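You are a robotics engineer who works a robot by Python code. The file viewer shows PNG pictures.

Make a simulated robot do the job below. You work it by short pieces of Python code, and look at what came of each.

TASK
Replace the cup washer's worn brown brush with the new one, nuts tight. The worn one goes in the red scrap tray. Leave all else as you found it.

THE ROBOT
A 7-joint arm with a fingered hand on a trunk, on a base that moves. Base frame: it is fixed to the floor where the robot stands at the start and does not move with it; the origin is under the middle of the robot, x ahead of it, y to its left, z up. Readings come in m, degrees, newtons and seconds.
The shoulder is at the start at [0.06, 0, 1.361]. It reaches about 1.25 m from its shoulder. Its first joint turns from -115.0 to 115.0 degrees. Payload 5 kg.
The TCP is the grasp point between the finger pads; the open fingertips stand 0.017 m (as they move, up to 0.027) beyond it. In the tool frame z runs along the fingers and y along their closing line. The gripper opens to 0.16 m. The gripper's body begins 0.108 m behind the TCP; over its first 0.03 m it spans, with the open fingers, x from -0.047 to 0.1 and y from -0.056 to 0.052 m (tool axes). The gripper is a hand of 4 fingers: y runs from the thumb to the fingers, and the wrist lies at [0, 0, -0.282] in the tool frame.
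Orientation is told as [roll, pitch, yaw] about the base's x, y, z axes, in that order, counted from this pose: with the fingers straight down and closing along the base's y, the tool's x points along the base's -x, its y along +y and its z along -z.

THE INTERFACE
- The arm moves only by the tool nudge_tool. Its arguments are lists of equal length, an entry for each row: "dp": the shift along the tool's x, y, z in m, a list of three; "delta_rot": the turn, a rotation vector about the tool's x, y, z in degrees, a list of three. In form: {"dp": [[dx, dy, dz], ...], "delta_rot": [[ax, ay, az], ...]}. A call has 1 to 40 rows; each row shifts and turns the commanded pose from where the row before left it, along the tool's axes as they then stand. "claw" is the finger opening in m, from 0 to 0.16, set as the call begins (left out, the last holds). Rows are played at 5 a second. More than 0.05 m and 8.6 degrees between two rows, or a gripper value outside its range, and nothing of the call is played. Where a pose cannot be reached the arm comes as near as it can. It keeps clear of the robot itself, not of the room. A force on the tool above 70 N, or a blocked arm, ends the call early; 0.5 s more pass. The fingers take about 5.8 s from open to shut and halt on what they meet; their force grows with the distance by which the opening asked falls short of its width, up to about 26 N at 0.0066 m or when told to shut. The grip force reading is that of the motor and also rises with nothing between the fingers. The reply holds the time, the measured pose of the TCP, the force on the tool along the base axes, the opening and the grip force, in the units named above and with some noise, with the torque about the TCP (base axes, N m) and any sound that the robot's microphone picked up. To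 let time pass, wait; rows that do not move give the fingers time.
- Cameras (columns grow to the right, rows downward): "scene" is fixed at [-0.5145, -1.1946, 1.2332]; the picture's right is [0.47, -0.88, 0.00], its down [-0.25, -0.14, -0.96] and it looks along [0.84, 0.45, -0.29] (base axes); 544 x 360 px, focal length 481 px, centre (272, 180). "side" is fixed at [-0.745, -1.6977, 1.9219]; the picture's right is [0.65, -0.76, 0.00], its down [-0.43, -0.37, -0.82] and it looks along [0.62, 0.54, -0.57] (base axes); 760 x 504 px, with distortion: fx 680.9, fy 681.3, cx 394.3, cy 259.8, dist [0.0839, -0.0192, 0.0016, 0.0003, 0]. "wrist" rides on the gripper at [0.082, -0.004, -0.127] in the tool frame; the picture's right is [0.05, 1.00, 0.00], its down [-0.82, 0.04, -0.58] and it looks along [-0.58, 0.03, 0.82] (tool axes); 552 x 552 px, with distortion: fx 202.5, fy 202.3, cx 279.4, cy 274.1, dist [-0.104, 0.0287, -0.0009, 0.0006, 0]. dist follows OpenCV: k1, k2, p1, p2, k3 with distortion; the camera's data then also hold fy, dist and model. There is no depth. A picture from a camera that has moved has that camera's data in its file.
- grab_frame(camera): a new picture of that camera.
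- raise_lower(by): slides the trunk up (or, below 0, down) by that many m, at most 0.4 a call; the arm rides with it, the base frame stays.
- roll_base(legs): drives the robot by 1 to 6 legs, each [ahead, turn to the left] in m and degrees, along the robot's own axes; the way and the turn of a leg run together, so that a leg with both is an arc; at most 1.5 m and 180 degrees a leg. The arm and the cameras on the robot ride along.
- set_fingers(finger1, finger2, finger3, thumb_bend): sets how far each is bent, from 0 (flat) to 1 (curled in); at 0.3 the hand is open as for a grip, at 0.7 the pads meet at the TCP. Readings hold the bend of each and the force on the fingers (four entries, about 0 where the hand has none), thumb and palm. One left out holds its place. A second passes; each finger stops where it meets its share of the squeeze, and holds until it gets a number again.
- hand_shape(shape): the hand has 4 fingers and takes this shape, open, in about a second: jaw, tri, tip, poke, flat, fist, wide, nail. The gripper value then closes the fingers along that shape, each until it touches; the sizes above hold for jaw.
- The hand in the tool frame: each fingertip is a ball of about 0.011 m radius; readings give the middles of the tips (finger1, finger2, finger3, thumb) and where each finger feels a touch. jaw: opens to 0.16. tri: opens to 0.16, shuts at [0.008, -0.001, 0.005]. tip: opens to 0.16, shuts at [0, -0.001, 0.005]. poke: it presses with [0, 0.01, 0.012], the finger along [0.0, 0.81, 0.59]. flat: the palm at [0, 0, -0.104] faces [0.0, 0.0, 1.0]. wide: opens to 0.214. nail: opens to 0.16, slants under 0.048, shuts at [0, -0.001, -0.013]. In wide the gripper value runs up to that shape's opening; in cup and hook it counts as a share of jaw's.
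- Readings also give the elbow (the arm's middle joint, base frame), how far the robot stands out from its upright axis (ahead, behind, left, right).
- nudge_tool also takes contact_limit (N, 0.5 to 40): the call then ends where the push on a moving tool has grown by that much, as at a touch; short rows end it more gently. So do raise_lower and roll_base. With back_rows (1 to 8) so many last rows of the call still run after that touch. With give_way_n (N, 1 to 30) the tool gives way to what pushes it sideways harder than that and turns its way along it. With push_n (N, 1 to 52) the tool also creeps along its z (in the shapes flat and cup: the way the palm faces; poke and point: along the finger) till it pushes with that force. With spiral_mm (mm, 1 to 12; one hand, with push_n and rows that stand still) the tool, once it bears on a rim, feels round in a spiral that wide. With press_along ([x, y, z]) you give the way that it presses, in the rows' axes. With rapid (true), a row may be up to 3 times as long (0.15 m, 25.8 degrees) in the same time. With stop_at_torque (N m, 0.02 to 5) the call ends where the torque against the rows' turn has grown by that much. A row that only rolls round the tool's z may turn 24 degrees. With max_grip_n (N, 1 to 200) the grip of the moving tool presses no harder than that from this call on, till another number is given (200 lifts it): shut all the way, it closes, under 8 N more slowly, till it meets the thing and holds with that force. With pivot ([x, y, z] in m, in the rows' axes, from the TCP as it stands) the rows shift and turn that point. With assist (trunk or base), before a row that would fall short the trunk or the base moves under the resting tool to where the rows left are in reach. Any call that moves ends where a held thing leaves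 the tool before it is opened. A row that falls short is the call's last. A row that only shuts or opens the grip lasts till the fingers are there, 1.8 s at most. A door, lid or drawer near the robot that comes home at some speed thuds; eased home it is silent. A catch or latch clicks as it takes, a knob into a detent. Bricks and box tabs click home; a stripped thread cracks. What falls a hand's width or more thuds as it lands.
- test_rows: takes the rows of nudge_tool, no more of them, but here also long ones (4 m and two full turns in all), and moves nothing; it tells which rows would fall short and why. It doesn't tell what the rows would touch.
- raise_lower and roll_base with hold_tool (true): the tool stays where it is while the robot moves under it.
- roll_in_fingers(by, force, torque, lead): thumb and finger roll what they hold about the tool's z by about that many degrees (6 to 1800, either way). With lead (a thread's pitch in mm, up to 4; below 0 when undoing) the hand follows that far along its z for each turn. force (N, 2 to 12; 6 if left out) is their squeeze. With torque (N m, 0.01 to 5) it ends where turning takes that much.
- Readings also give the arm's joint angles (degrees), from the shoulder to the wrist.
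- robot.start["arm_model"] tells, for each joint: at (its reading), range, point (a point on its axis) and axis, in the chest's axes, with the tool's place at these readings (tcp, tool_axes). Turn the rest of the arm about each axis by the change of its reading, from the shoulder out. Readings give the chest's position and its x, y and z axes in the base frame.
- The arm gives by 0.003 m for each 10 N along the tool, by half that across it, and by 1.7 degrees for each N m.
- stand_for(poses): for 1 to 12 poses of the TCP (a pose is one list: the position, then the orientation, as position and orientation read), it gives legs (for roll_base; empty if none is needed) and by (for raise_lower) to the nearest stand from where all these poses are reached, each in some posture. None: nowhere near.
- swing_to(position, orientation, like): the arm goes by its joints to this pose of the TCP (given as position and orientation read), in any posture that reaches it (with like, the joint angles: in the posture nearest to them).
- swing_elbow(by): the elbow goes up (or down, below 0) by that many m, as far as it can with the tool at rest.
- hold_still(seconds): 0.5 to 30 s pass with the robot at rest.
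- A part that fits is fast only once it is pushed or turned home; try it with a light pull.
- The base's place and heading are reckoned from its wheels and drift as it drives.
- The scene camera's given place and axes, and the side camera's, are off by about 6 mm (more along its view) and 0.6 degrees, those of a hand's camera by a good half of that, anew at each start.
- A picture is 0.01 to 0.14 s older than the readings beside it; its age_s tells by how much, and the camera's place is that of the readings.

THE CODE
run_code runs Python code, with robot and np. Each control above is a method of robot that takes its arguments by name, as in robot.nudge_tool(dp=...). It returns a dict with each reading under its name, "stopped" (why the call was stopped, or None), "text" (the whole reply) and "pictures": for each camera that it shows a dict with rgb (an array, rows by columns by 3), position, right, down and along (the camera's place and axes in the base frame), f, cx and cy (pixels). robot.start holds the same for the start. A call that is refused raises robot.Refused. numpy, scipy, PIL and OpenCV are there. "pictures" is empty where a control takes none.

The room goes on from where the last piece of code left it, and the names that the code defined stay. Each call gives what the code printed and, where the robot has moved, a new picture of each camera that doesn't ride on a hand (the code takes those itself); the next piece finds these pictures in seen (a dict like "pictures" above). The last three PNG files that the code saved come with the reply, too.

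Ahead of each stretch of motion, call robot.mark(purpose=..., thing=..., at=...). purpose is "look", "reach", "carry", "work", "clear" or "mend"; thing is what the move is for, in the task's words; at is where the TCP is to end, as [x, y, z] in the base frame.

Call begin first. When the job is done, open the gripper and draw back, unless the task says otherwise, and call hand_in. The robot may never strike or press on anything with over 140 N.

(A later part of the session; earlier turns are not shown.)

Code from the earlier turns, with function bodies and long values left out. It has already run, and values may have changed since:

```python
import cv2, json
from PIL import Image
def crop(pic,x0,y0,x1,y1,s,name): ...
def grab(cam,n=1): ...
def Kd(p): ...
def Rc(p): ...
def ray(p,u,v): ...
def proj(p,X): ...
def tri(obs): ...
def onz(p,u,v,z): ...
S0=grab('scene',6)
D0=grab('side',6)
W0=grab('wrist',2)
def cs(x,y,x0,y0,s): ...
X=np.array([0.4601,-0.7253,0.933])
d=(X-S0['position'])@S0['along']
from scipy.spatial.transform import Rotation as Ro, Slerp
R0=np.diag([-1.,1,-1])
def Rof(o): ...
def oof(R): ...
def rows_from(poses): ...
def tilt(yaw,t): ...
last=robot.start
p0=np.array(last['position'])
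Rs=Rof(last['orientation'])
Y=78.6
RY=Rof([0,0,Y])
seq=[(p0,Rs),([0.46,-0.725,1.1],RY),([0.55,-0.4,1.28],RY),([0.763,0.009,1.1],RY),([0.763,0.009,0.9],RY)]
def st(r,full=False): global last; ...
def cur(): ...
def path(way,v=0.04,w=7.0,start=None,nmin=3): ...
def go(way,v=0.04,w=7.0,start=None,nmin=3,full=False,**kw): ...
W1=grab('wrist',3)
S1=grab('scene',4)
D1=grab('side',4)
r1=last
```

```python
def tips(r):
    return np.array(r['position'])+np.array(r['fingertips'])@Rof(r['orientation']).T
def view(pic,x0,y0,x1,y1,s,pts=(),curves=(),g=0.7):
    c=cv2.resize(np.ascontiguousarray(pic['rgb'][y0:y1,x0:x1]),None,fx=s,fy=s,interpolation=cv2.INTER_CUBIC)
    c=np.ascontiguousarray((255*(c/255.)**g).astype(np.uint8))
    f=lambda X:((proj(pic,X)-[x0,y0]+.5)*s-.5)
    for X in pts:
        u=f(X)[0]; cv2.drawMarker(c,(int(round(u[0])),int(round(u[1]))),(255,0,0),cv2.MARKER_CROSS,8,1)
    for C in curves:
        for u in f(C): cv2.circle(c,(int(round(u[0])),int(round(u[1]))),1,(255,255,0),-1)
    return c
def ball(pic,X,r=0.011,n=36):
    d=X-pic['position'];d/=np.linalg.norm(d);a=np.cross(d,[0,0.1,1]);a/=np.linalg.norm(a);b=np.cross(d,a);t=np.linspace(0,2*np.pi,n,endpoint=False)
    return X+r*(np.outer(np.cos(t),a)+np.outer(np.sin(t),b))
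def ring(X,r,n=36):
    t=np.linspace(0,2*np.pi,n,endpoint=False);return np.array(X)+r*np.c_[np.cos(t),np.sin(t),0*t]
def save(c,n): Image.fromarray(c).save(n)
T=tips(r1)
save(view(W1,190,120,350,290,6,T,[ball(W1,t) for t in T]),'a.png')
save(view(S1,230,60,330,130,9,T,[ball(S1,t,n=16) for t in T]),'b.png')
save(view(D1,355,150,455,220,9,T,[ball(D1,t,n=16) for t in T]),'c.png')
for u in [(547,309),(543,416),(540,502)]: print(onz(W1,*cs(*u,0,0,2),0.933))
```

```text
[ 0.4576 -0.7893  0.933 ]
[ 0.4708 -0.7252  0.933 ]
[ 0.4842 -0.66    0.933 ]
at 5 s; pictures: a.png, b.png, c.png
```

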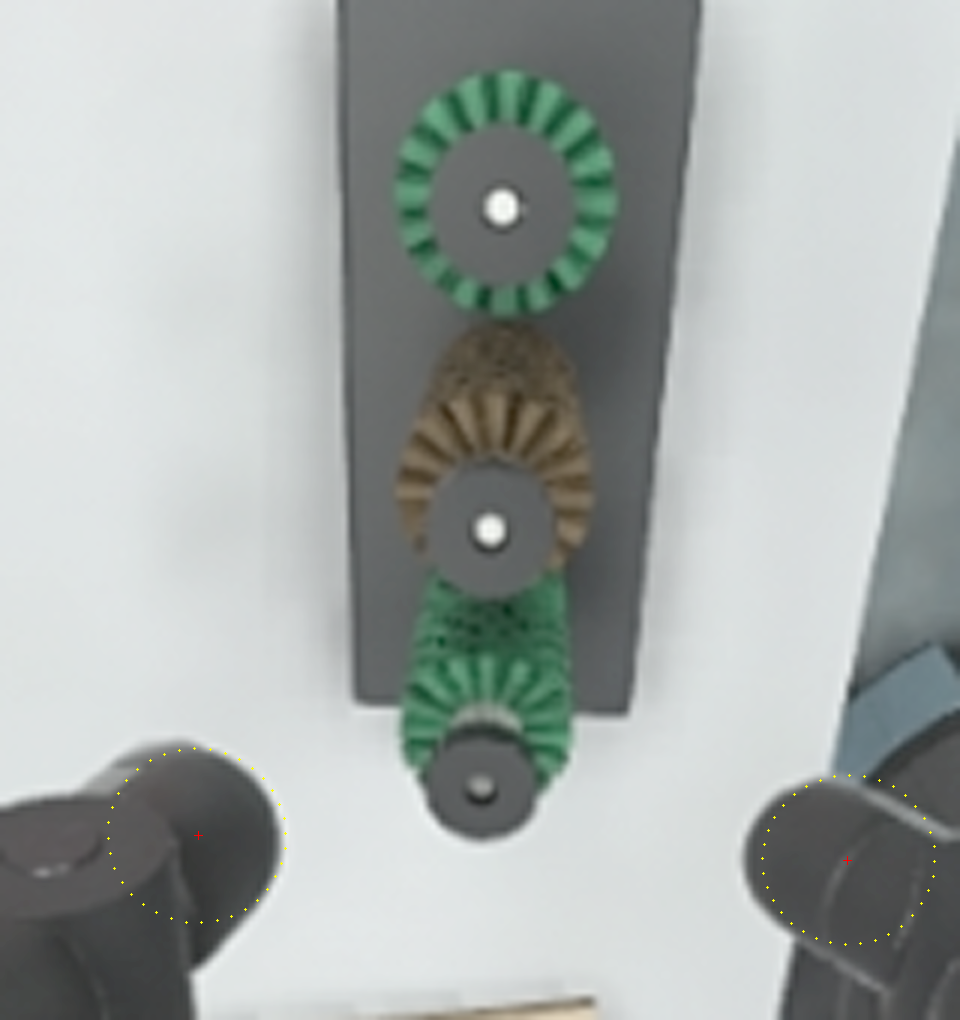

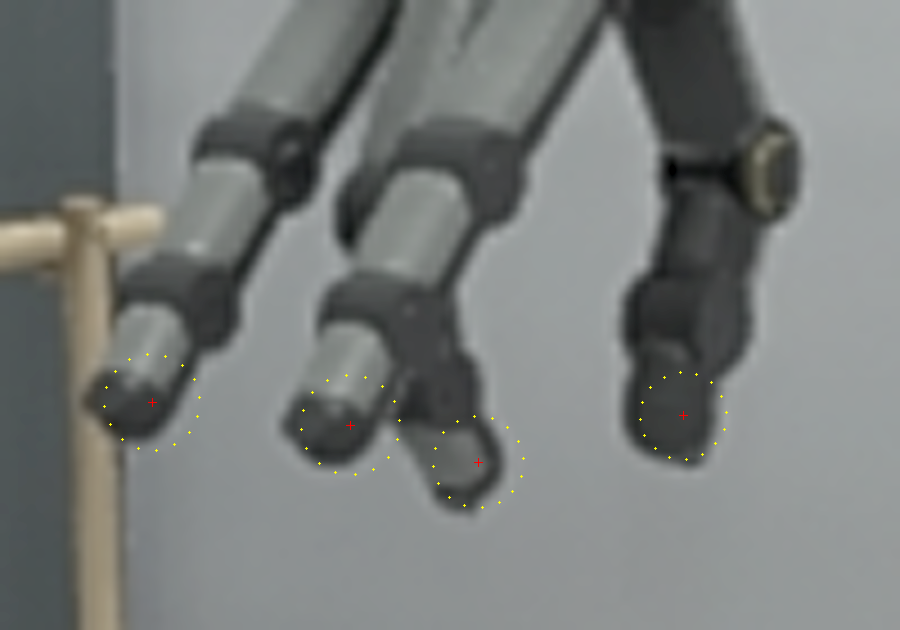

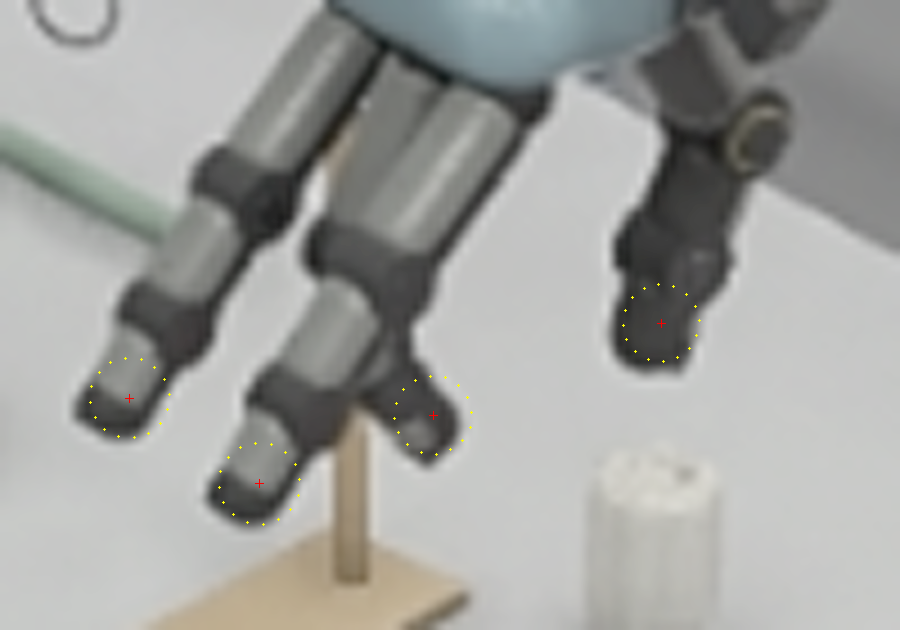

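```python
robot.mark(purpose='reach',thing="the worn brown brush's nut",at=[0.469,-0.725,0.932])
st(robot.raise_lower(by=-0.09),True)
W2=grab('wrist',3);S2=grab('scene',4);D2=grab('side',4);r2=last
T=tips(r2)
save(view(W2,190,120,350,310,6,T,[ball(W2,t) for t in T]),'a.png')
save(view(S2,235,115,335,200,9,T,[ball(S2,t,n=16) for t in T]),'b.png')
save(view(D2,355,180,455,270,9,T,[ball(D2,t,n=16) for t in T]),'c.png')
```

```text
time: 6.5
position: [0.4604, -0.7259, 0.9905]
orientation: [0.1, 0.0, 78.6]
force: [0.6, -0.3, 0.1]
torque: [-0.03, 0.0, -0.02]
width: 0.0598
gripper_force: 0.0
shape: tip
bend: [0.01, 0.55, 0.01, 0.55]
finger forces: [0.0, 0.0, 0.0, 0.1, 0.0, 0.0]
fingertips: [[0.0301, 0.1248, -0.0154], [-0.0005, 0.0404, 0.0054], [-0.0303, 0.1243, -0.0151], [0.0003, -0.043, 0.0029]]
joint angles: [53.9, 56.2, -12.8, 71.9, 13.1, 53.3, 122.4]
elbow: [0.3094, -0.3612, 1.5145]
trunk travel left (down, up): [-0.626, 0.364]
robot x, y, heading: [-0.0008, 0.0039, -0.0]
stands out: [0.551, 0.31, 0.35, 0.833]
chest position: [-0.001, -0.0002, 1.2707]
chest axes: [[1.0, 0.0, -0.0001], [0.0, 1.0, 0.0003], [0.0001, -0.0003, 1.0]]
at 6 s; pictures: scene, side, a.png, b.png, c.png
```

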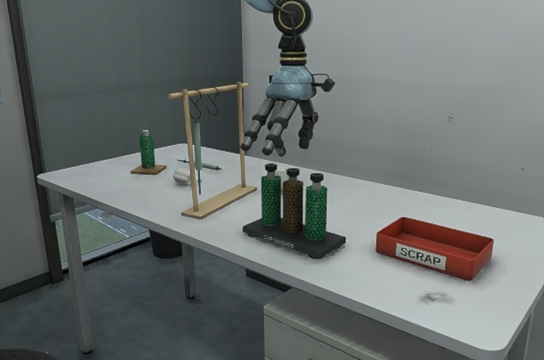

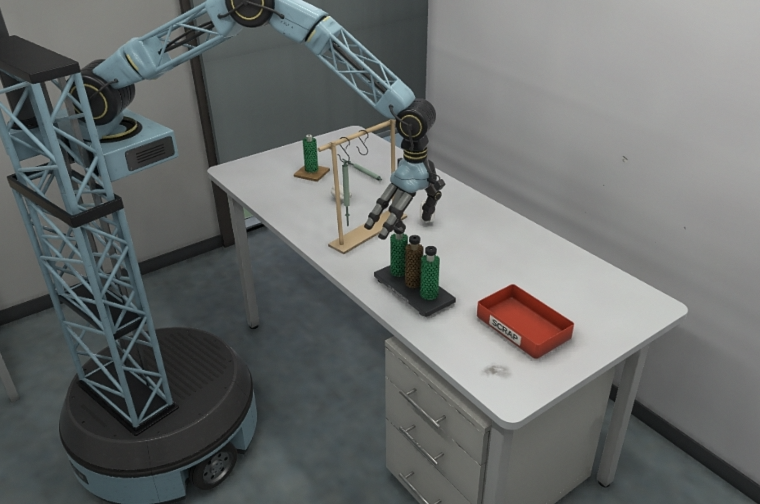

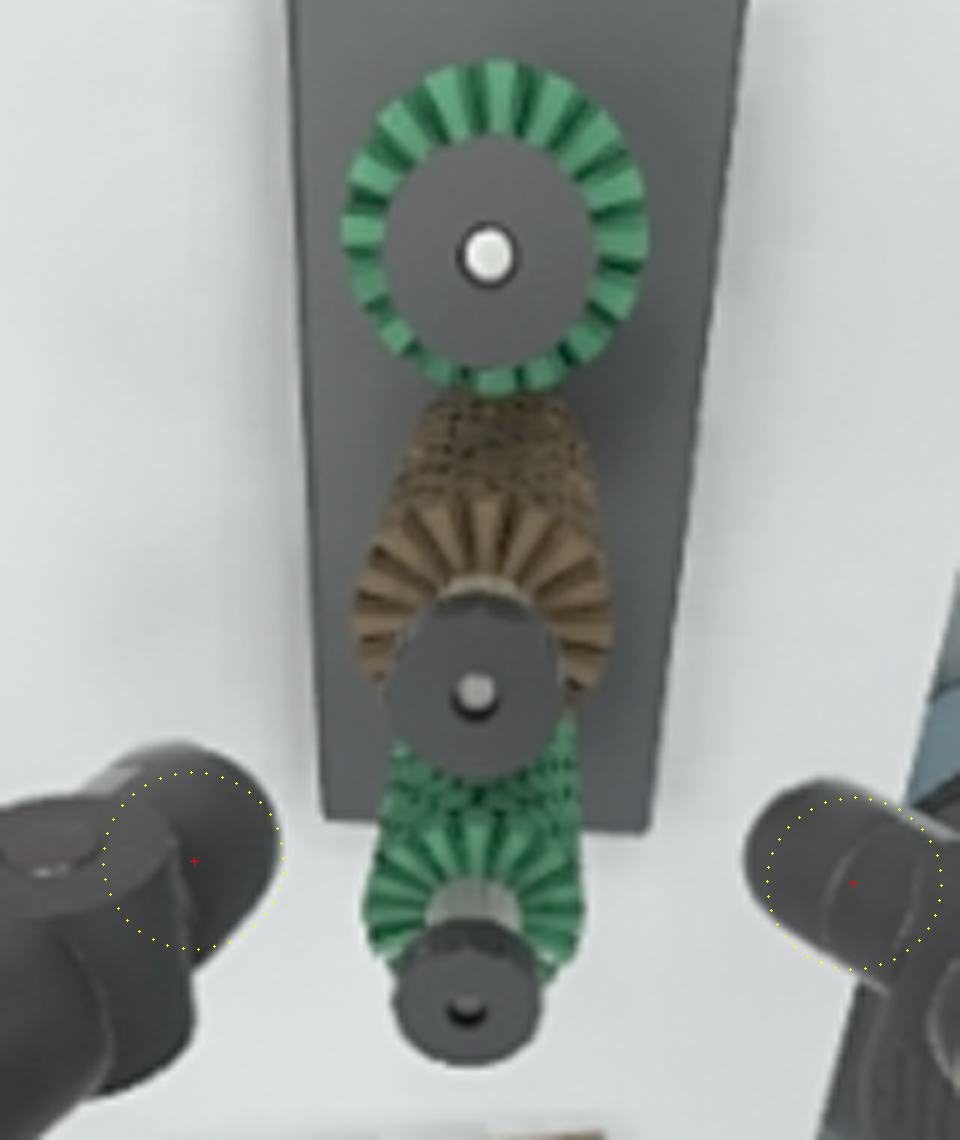

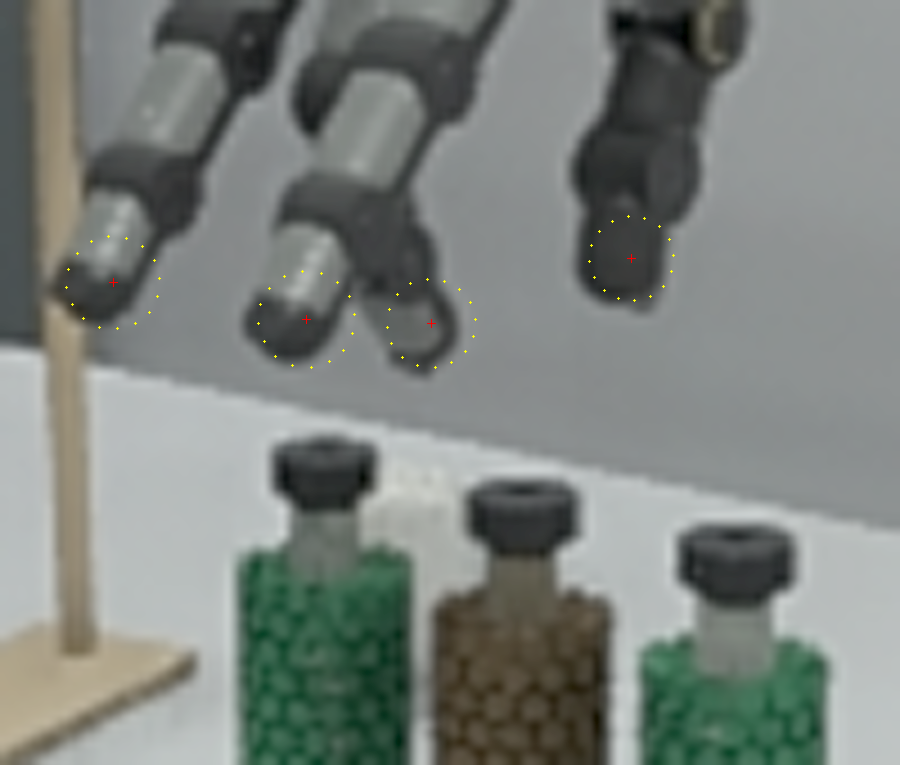

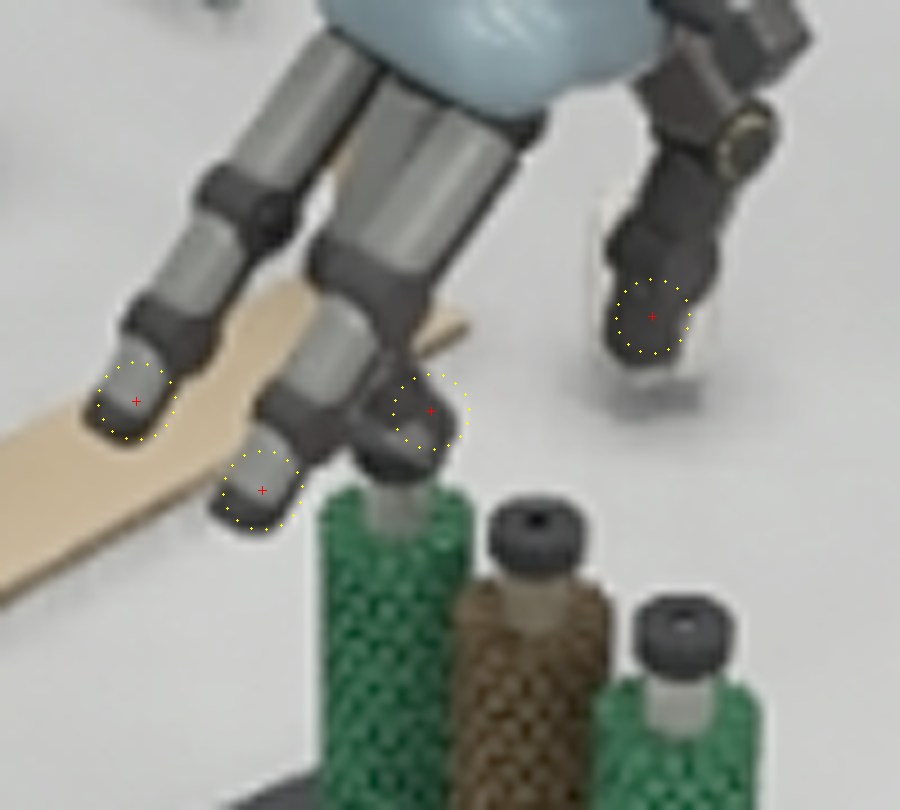

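```python
for W,r in ((W0,robot.start),(robot.start['pictures']['wrist'],robot.start),(W1,r1),(W2,r2)):
    R=Rof(r['orientation']);print(R.T@(W['position']-r['position']),R.T@W['along'],R.T@W['right'],W['position'])
g=robot.grab_frame(camera='wrist');print({k:v for k,v in g.items() if k!='pictures'});print(g['pictures']['wrist']['position'])
for i in range(3): print(robot.grab_frame(camera='wrist')['pictures']['wrist']['position'])
obs={'R':((502,207),(488,256),(609,207),(568,311)),'M':((490,532),(475,697),(442,171),(437,221)),'L':((481,790),(467,1010),(288,137),(315,138))}
for k,(a,b,c,d) in obs.items():
    o=[(W1,*cs(*a,190,120,6)),(W2,*cs(*b,190,120,6)),(S0,*cs(*c,230,145,7)),(D0,*cs(*d,360,210,8))]
    print(k,tri(o[:2]),tri(o),onz(*o[0],0.931),onz(*o[1],0.931))
```

```text
[ 0.0814 -0.0031 -0.1276] [-0.5773  0.0305  0.816 ] [ 0.0525  0.9987 -0.0002] [-0.1204 -0.5474  1.1153]
[ 0.0814 -0.0031 -0.1276] [-0.5773  0.0305  0.816 ] [ 0.0525  0.9987 -0.0002] [-0.1204 -0.5474  1.1153]
[ 0.0807 -0.004  -0.128 ] [-0.5759  0.0298  0.8169] [0.0522 0.9987 0.0003] [ 0.4485 -0.806   1.2071]
[ 0.0819 -0.0044 -0.1246] [-0.5745  0.0306  0.818 ] [ 0.0512  0.9987 -0.0013] [ 0.4487 -0.8071  1.1151]
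{'stopped': None, 'text': 'taken', 'taken': ''}
[ 0.4487 -0.8071  1.1151]
[ 0.4487 -0.8071  1.1151]
[ 0.4487 -0.8071  1.1151]
[ 0.4487 -0.8071  1.1151]
R (array([ 0.459 , -0.7875,  0.8971]), [0.0003, 0.0003]) (array([ 0.4565, -0.7884,  0.9282]), [0.0015, 0.0024, 0.0029, 0.0034]) [ 0.4576 -0.7894  0.931 ] [ 0.4576 -0.7906  0.931 ]
M (array([ 0.4725, -0.7194,  0.9157]), [0.0002, 0.0002]) (array([ 0.47  , -0.7218,  0.9279]), [0.0018, 0.003, 0.0032, 0.0032]) [ 0.4711 -0.7239  0.931 ] [ 0.4708 -0.7261  0.931 ]
L (array([ 0.4864, -0.6511,  0.9179]), [0.0001, 0.0001]) (array([ 0.4839, -0.655 ,  0.9274]), [0.0015, 0.003, 0.0036, 0.0029]) [ 0.4846 -0.6581  0.931 ] [ 0.484  -0.6615  0.931 ]
at 6 s; pictures: none, as the robot has not moved
```

```python
robot.mark(purpose='reach',thing="the worn brown brush's nut",at=[0.4687,-0.7247,0.9305])
go([([0.4680,-0.7248,0.955],RY),([0.4687,-0.7247,0.9305],RY)],v=0.014,start=(np.array([0.4602,-0.7259,0.988]),RY),claw=0.042,full=True)
def look(wbox=(210,190,340,320),ws=7,pts=(),curves=(),n=3,span=45):
    W=grab('wrist',n);S=grab('scene',n);D=grab('side',n);T=tips(last)[[1,3]]
    save(view(W,*wbox,ws,list(T)+list(pts),[ball(W,t) for t in T]+list(curves)),'a.png')
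    ims=[]
    for C in (S,D):
        u=proj(C,last['position'])[0].astype(int);h,w=C['rgb'].shape[:2]
        x0=int(np.clip(u[0]-span,0,w-2*span));y0=int(np.clip(u[1]-span*0.6,0,h-2*span))
        ims.append(view(C,x0,y0,x0+2*span,y0+2*span,max(3,360//span),list(T)+list(pts),curves))
    save(np.hstack(ims),'b.png')
    return W,S,D,last
L3=look()
```

```text
time: 8.7
position: [0.4694, -0.7233, 0.9314]
orientation: [0.1, 0.0, 78.6]
force: [-0.3, -0.1, -0.9]
torque: [-0.02, 0.01, -0.02]
width: 0.0416
gripper_force: 0.2
shape: tip
bend: [0.03, 0.6, 0.03, 0.6]
finger forces: [0.0, 0.0, 0.1, 0.0, 0.0, 0.0]
fingertips: [[0.0302, 0.1219, -0.0124], [0.0, 0.0312, 0.0068], [-0.0301, 0.1222, -0.0123], [-0.0005, -0.0323, 0.0039]]
joint angles: [53.5, 60.8, -12.6, 70.6, 14.2, 50.1, 122.5]
elbow: [0.3246, -0.3701, 1.4772]
joints allow a turn about the tool's z of: [70.0, -330.0]
trunk travel left (down, up): [-0.626, 0.364]
robot x, y, heading: [-0.0008, 0.0039, -0.0]
stands out: [0.555, 0.31, 0.35, 0.831]
chest position: [-0.0011, -0.0001, 1.2707]
chest axes: [[1.0, 0.0, 0.0], [0.0, 1.0, 0.0002], [0.0, -0.0002, 1.0]]
at 9 s; pictures: scene, side, a.png, b.png
```

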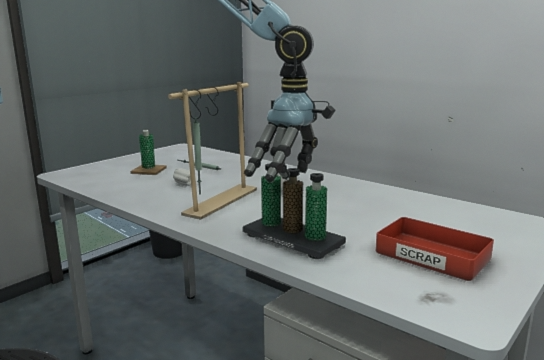

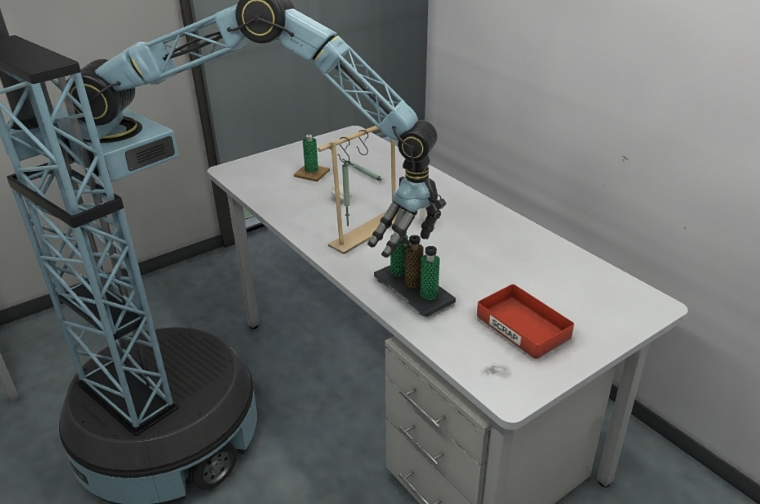

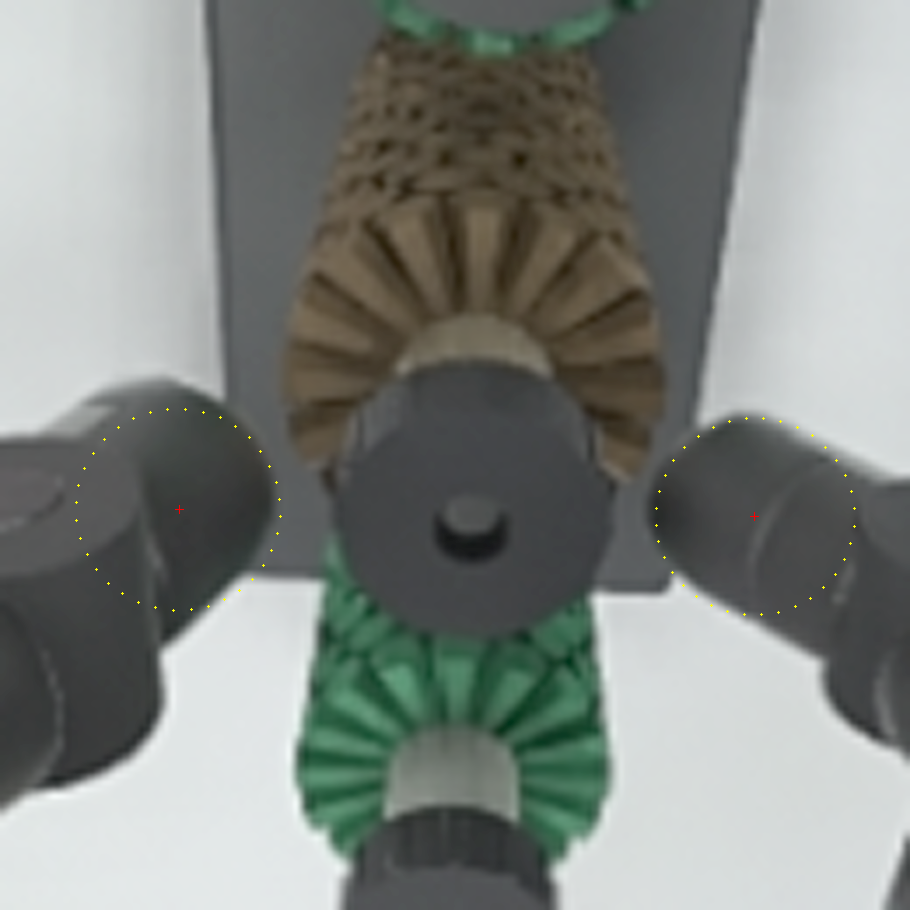

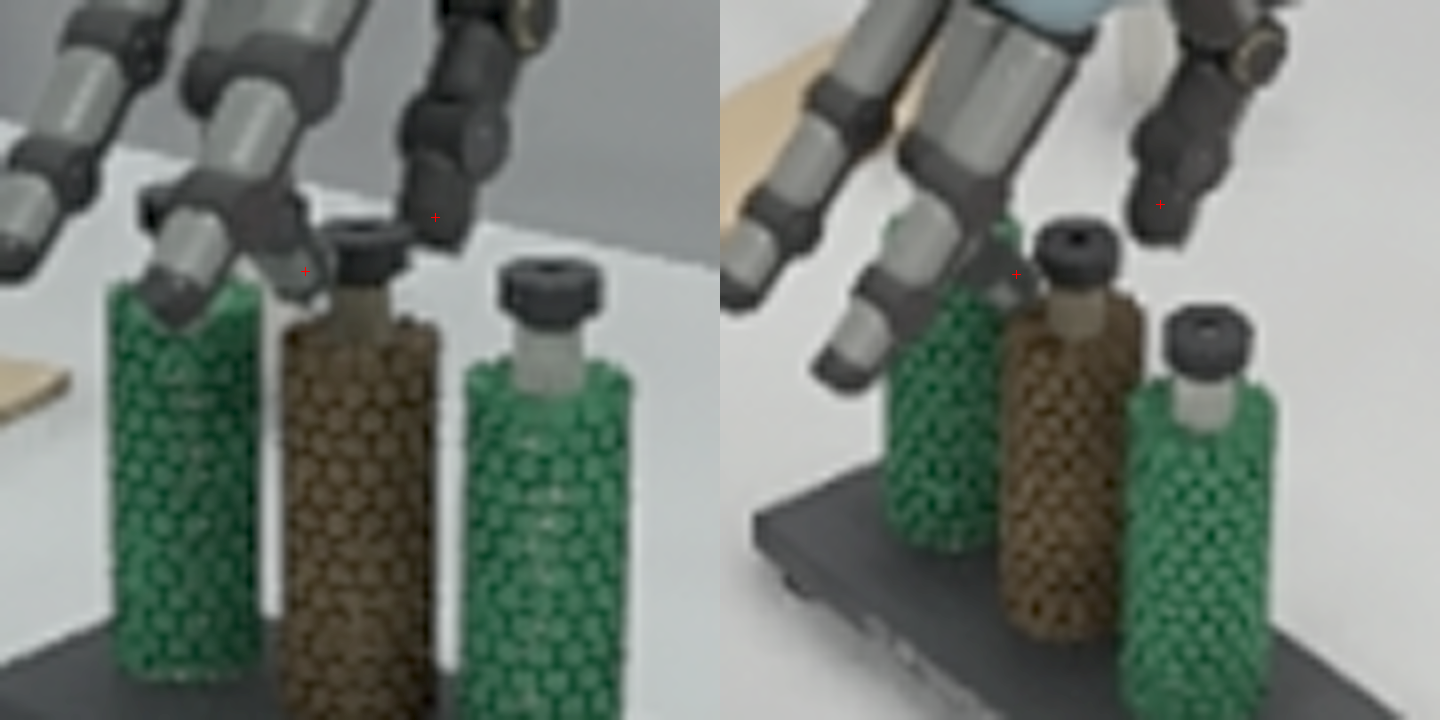

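```python
W3=L3[0]
print(tri([(W1,*cs(490,532,190,120,6)),(W2,*cs(475,697,190,120,6)),(W3,*cs(472,527,210,190,7)),(S0,*cs(442,171,230,145,7))]), onz(W3,*cs(472,527,210,190,7),0.930))
def nud(dp,n=1,full=False,**kw):
    return st(robot.nudge_tool(dp=[[float(x)/n for x in dp]]*n,delta_rot=[[0,0,0]]*n,**kw),full)
r=st(robot.nudge_tool(dp=[[0.0003,0.0012,0.0008]]+[[0,0,0]]*5,delta_rot=[[0,0,0]]*6,claw=0.0,max_grip_n=8),True)
L4=look()
```

```text
(array([ 0.4703, -0.723 ,  0.9294]), [0.001, 0.0024, 0.0007, 0.0032]) [ 0.4696 -0.7238  0.93  ]
time: 11.1
position: [0.4676, -0.7237, 0.93]
orientation: [0.2, 0.0, 78.6]
force: [0.8, -0.1, -0.2]
mean force: [-0.12, 0.35, -0.22]
torque: [0.0, -0.02, -0.01]
width: 0.0252
gripper_force: 7.8
shape: tip
bend: [0.24, 0.64, 0.19, 0.64]
finger forces: [0.0, 7.1, 0.0, 0.0, 6.8, 0.0]
fingertips: [[0.029, 0.0985, 0.0029], [0.0, 0.0219, 0.0062], [-0.0294, 0.1019, 0.0024], [0.0001, -0.0246, 0.0045]]
touch: [-, [-0.0001, 0.014, 0.0064], -, [-0.0004, -0.0148, 0.0047]]
joint angles: [53.6, 60.8, -12.6, 70.7, 14.2, 50.0, 122.3]
elbow: [0.3233, -0.3706, 1.4779]
joints allow a turn about the tool's z of: [70.0, -330.0]
trunk travel left (down, up): [-0.626, 0.364]
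robot x, y, heading: [-0.0008, 0.0039, -0.0]
stands out: [0.548, 0.31, 0.35, 0.832]
chest position: [-0.001, -0.0002, 1.2707]
chest axes: [[1.0, 0.0, -0.0001], [0.0, 1.0, 0.0003], [0.0001, -0.0003, 1.0]]
at 11 s; pictures: scene, side, a.png, b.png
```

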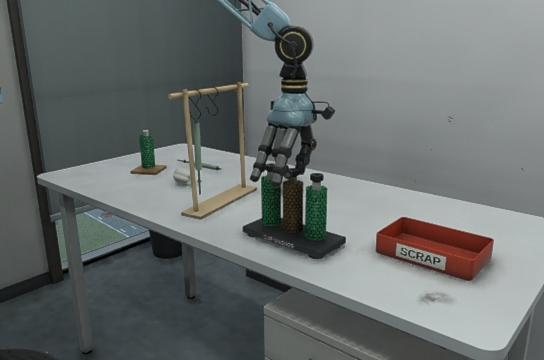

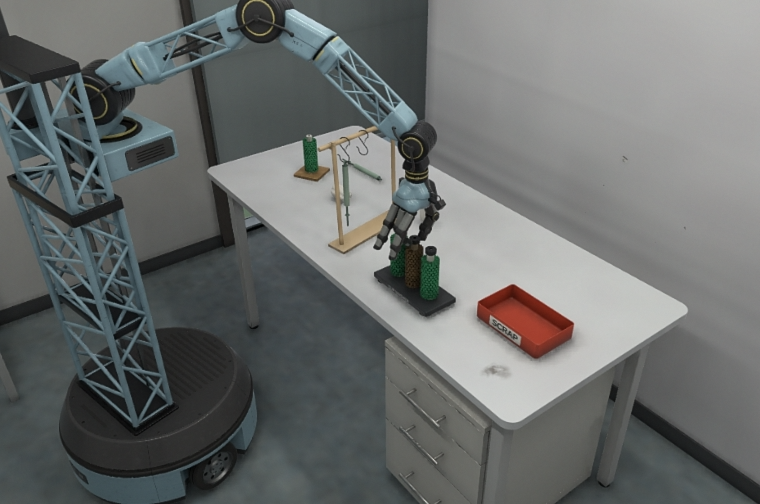

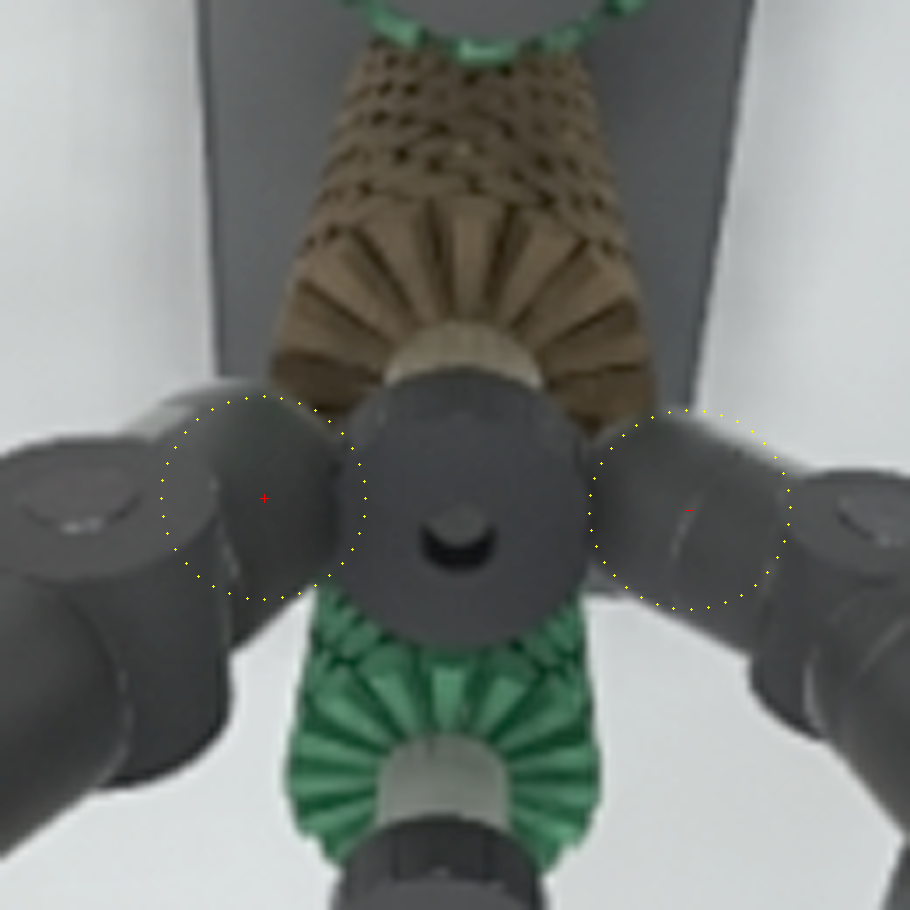

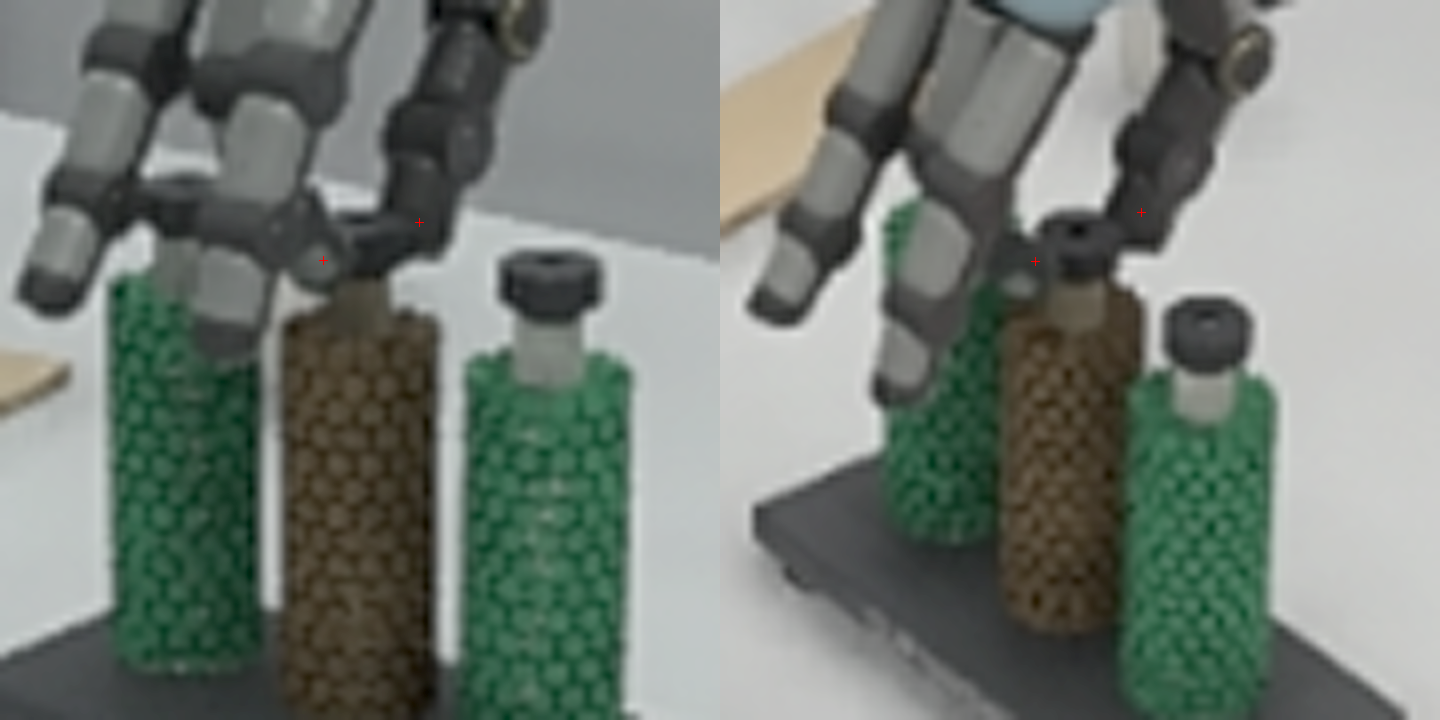

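```python
NUT=np.array([0.4678,-0.7237,0.930])
robot.mark(purpose='work',thing="the worn brown brush's nut",at=[0.4678,-0.7237,0.94])
st(robot.roll_in_fingers(by=-360,force=9,torque=0.6,lead=-1.5),True)
L5=look()
```

```text
time: 32.9
position: [0.4679, -0.7243, 0.933]
orientation: [0.2, -0.1, -101.3]
force: [-0.2, 0.3, 0.4]
mean force: [-0.14, 0.39, 0.12]
torque: [-0.02, 0.0, 0.01]
width: 0.0336
gripper_force: 0.0
shape: tip
bend: [0.04, 0.61, 0.04, 0.61]
finger forces: [0.1, 0.1, 0.0, 0.0, 0.0, 0.1]
fingertips: [[0.0301, 0.1219, -0.0119], [-0.0001, 0.0279, 0.0067], [-0.0296, 0.1219, -0.0112], [-0.0008, -0.0323, 0.0035]]
joint angles: [69.4, 61.0, 15.9, 71.1, -17.8, 50.1, -38.7]
elbow: [0.235, -0.4243, 1.476]
trunk travel left (down, up): [-0.625, 0.365]
robot x, y, heading: [-0.0008, 0.0039, -0.0]
stands out: [0.61, 0.31, 0.35, 0.792]
chest position: [-0.001, -0.0002, 1.2707]
chest axes: [[1.0, 0.0, -0.0001], [0.0, 1.0, 0.0003], [0.0001, -0.0003, 1.0]]
fingers rolled: -360.0
strokes: 3
at 33 s; pictures: scene, side, a.png, b.png
```

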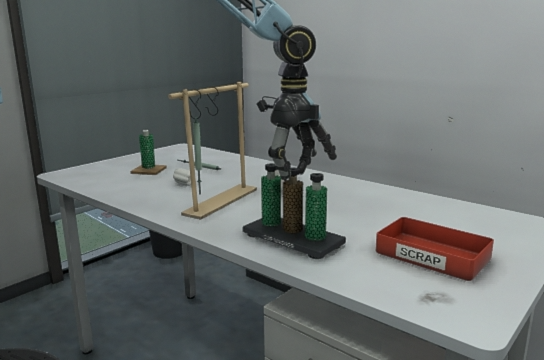

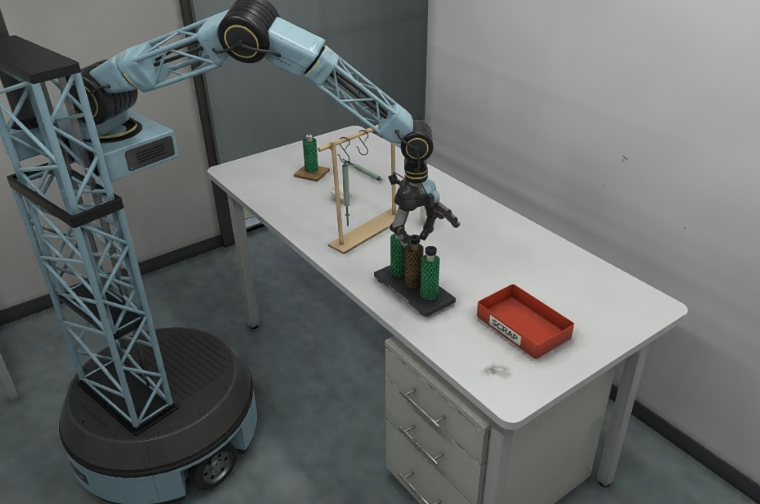

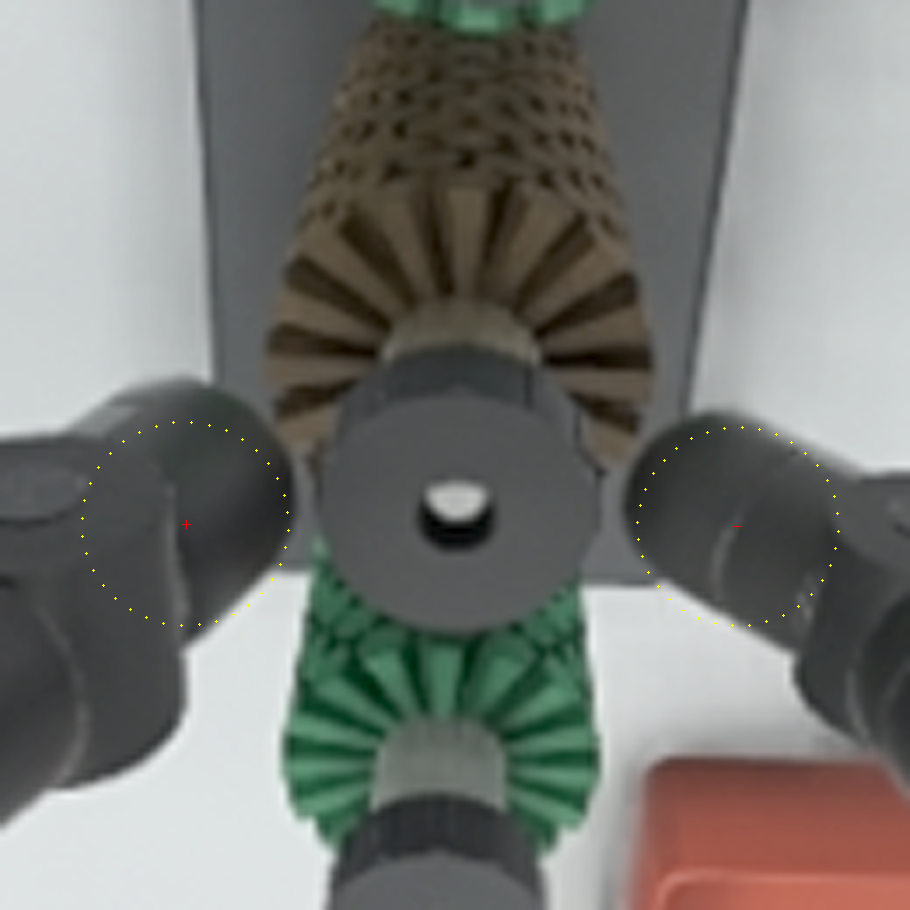

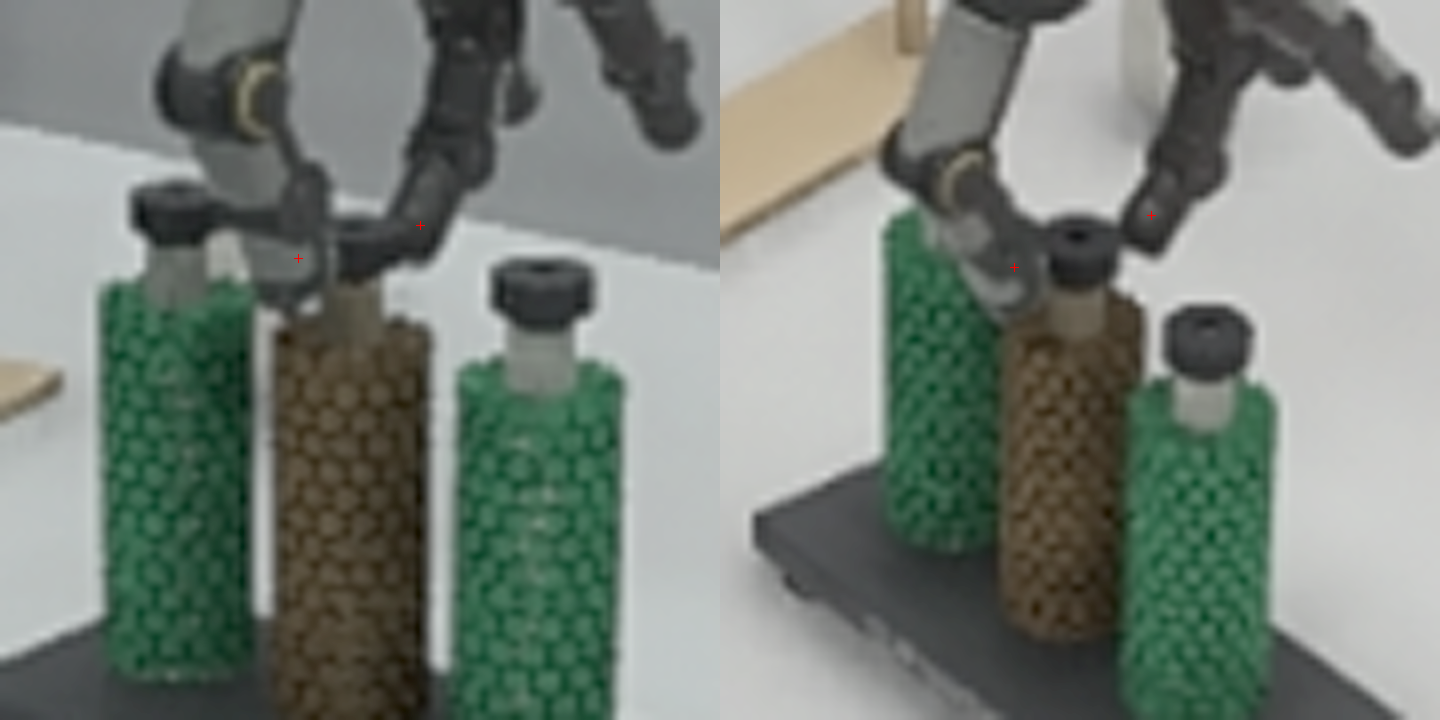

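```python
S5=grab('scene',8);D5=grab('side',8)
np.set_printoptions(linewidth=200)
for C in (S0,S5): print(C['rgb'][164:184,291:296].astype(float).mean((1,2)).round(0))
for C in (D0,D5): print(C['rgb'][231:252,413:417].astype(float).mean((1,2)).round(0))
save(np.vstack([np.hstack([view(C,278,160,308,190,16) for C in (S0,S5)]),np.hstack([view(C,400,228,430,258,16) for C in (D0,D5)])]),'a.png')
save(np.hstack([view(C,250,225,302,290,12,g=0.5) for C in (L4[0],L5[0])]),'b.png')
print(tri([(L4[0],*cs(458,537,210,190,7)),(L5[0],*cs(457,515,210,190,7))]))
```

```text
[110. 142. 183. 191.  88.  35.  61.  43.  27.  27.  28.  25.  21.  50.  59.  62.  59.  58.  56.  54.]
[111. 130. 160. 119.  53.  34.  44.  26.  23.  25.  23.  21.  43.  56.  49.  48.  47.  47.  46.  44.]
[182. 184. 187. 176.  92.  53.  28.  36.  58.  54.  32.  27.  27.  45.  71.  70.  70.  70.  69.  54.  44.]
[178. 179. 184. 134.  44.  32.  17.  31.  38.  28.  20.  19.  17.  38.  63.  61.  59.  59.  58.  44.  37.]
(array([ 0.4682, -0.7226,  0.9294]), [0.003, 0.003])
at 33 s; pictures: a.png, b.png
```

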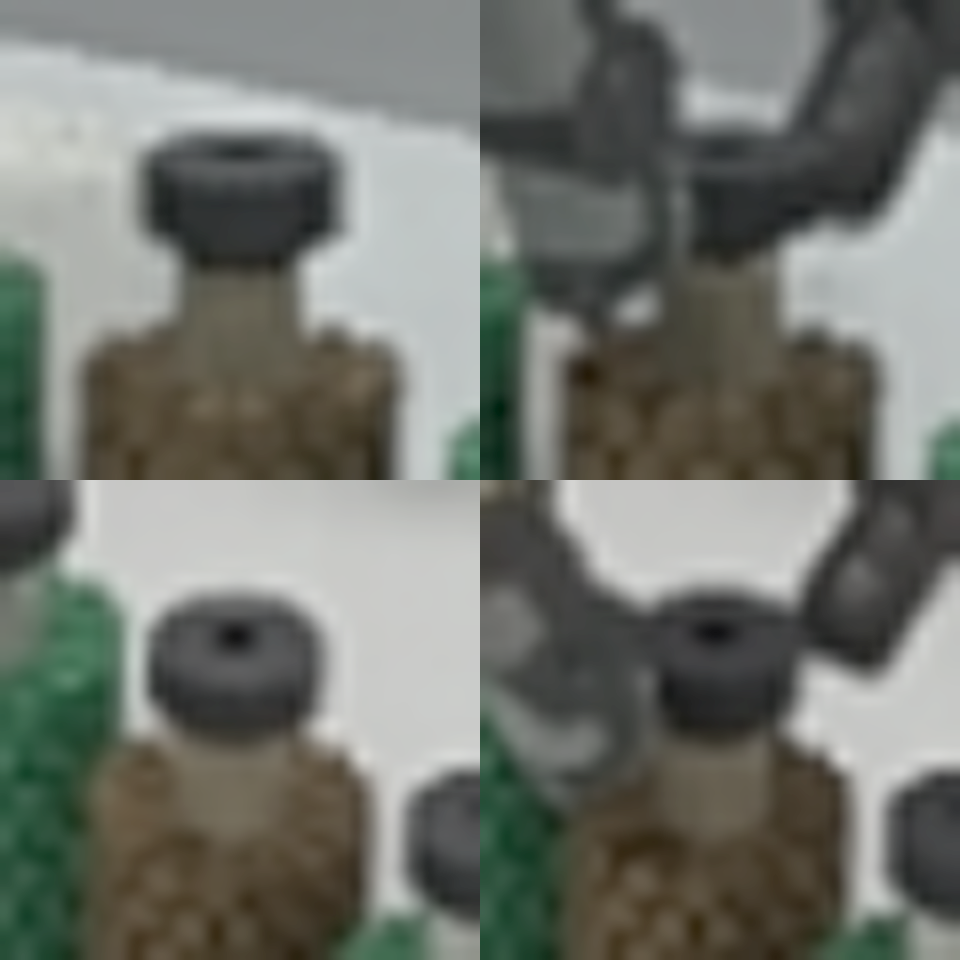

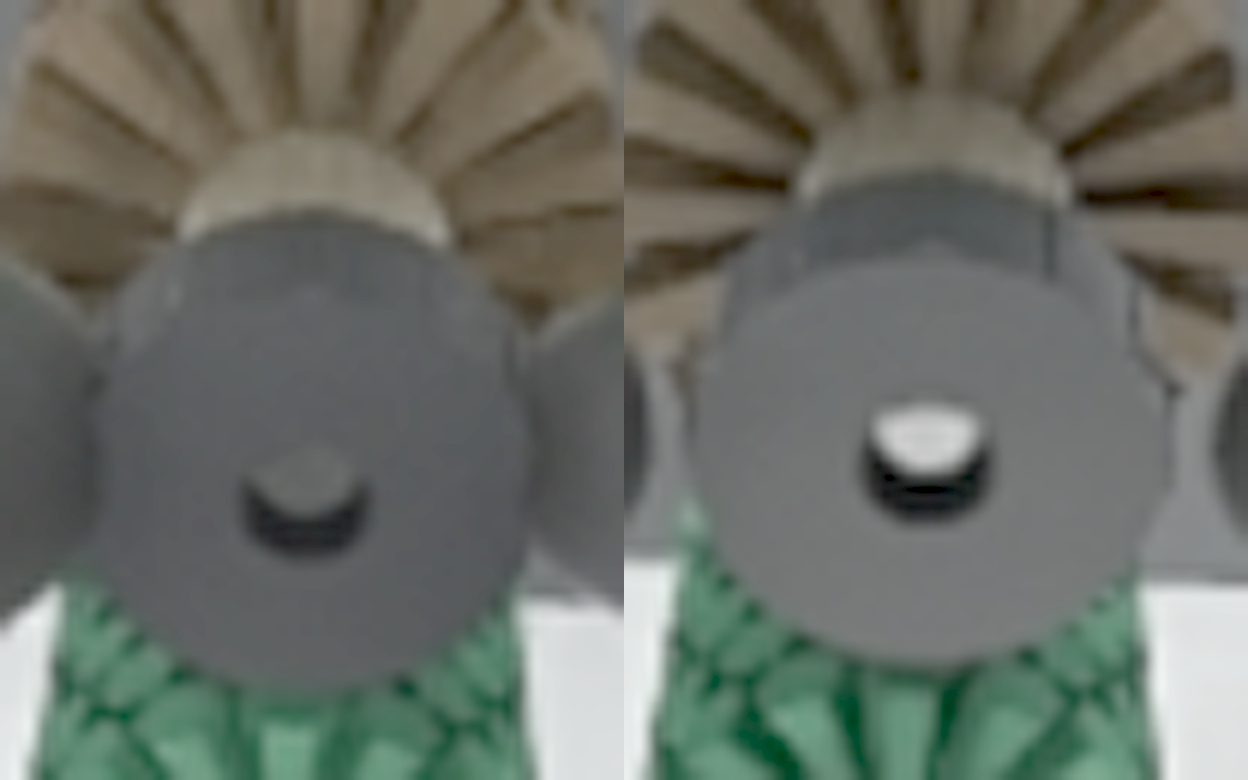

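```python
robot.mark(purpose='work',thing="the worn brown brush's nut",at=[0.468,-0.723,0.94])
st(robot.nudge_tool(dp=[[0.0012,0,0.0003]],delta_rot=[[0,0,0]],claw=0.0,max_grip_n=8),True)
st(robot.roll_in_fingers(by=-1080,force=6,lead=-1.25),True)
L6=look()
```

```text
time: 33.6
position: [0.4673, -0.7222, 0.9315]
orientation: [0.2, -0.1, -101.3]
force: [0.2, -1.2, 0.7]
torque: [0.0, 0.01, -0.02]
width: 0.0219
gripper_force: 6.4
shape: tip
bend: [0.03, 0.63, 0.02, 0.64]
finger forces: [0.1, 1.8, 0.1, 0.1, 1.8, 0.1]
fingertips: [[0.0301, 0.1219, -0.0119], [-0.0003, 0.0232, 0.0072], [-0.0302, 0.1239, -0.0151], [0.0005, -0.0261, 0.0055]]
touch: [-, [0.0, 0.0145, 0.0071], -, [0.001, -0.0135, 0.005]]
joint angles: [69.4, 60.8, 15.8, 71.4, -17.8, 49.8, -38.5]
elbow: [0.2321, -0.4225, 1.4765]
joints allow a turn about the tool's z of: [250.0, -150.0]
trunk travel left (down, up): [-0.625, 0.365]
robot x, y, heading: [-0.0008, 0.0039, -0.0]
stands out: [0.611, 0.31, 0.35, 0.79]
chest position: [-0.001, -0.0002, 1.2707]
chest axes: [[1.0, -0.0001, 0.0], [0.0001, 1.0, 0.0003], [0.0, -0.0003, 1.0]]
time: 101.5
position: [0.4669, -0.7228, 0.9332]
orientation: [0.8, 0.0, 29.5]
force: [0.6, -0.8, 0.5]
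mean force: [0.17, 0.24, -0.12]
torque: [-0.01, -0.01, 0.03]
width: 0.0323
gripper_force: 0.1
shape: tip
bend: [0.03, 0.62, 0.06, 0.62]
finger forces: [0.1, 0.0, 0.1, 0.0, 0.0, 0.0]
fingertips: [[0.0298, 0.1229, -0.0126], [-0.0003, 0.0272, 0.0072], [-0.0302, 0.1184, -0.0095], [0.0, -0.0286, 0.0037]]
joint angles: [76.4, 63.8, 29.5, 70.4, -32.8, 54.7, -161.1]
elbow: [0.1902, -0.4458, 1.4576]
trunk travel left (down, up): [-0.625, 0.365]
robot x, y, heading: [-0.0008, 0.0039, -0.0]
stands out: [0.538, 0.31, 0.35, 0.802]
chest position: [-0.001, -0.0002, 1.2707]
chest axes: [[1.0, 0.0, -0.0001], [0.0, 1.0, 0.0003], [0.0001, -0.0003, 1.0]]
fingers rolled: -1030.0
strokes: 7
at 102 s; pictures: scene, side, a.png, b.png
```

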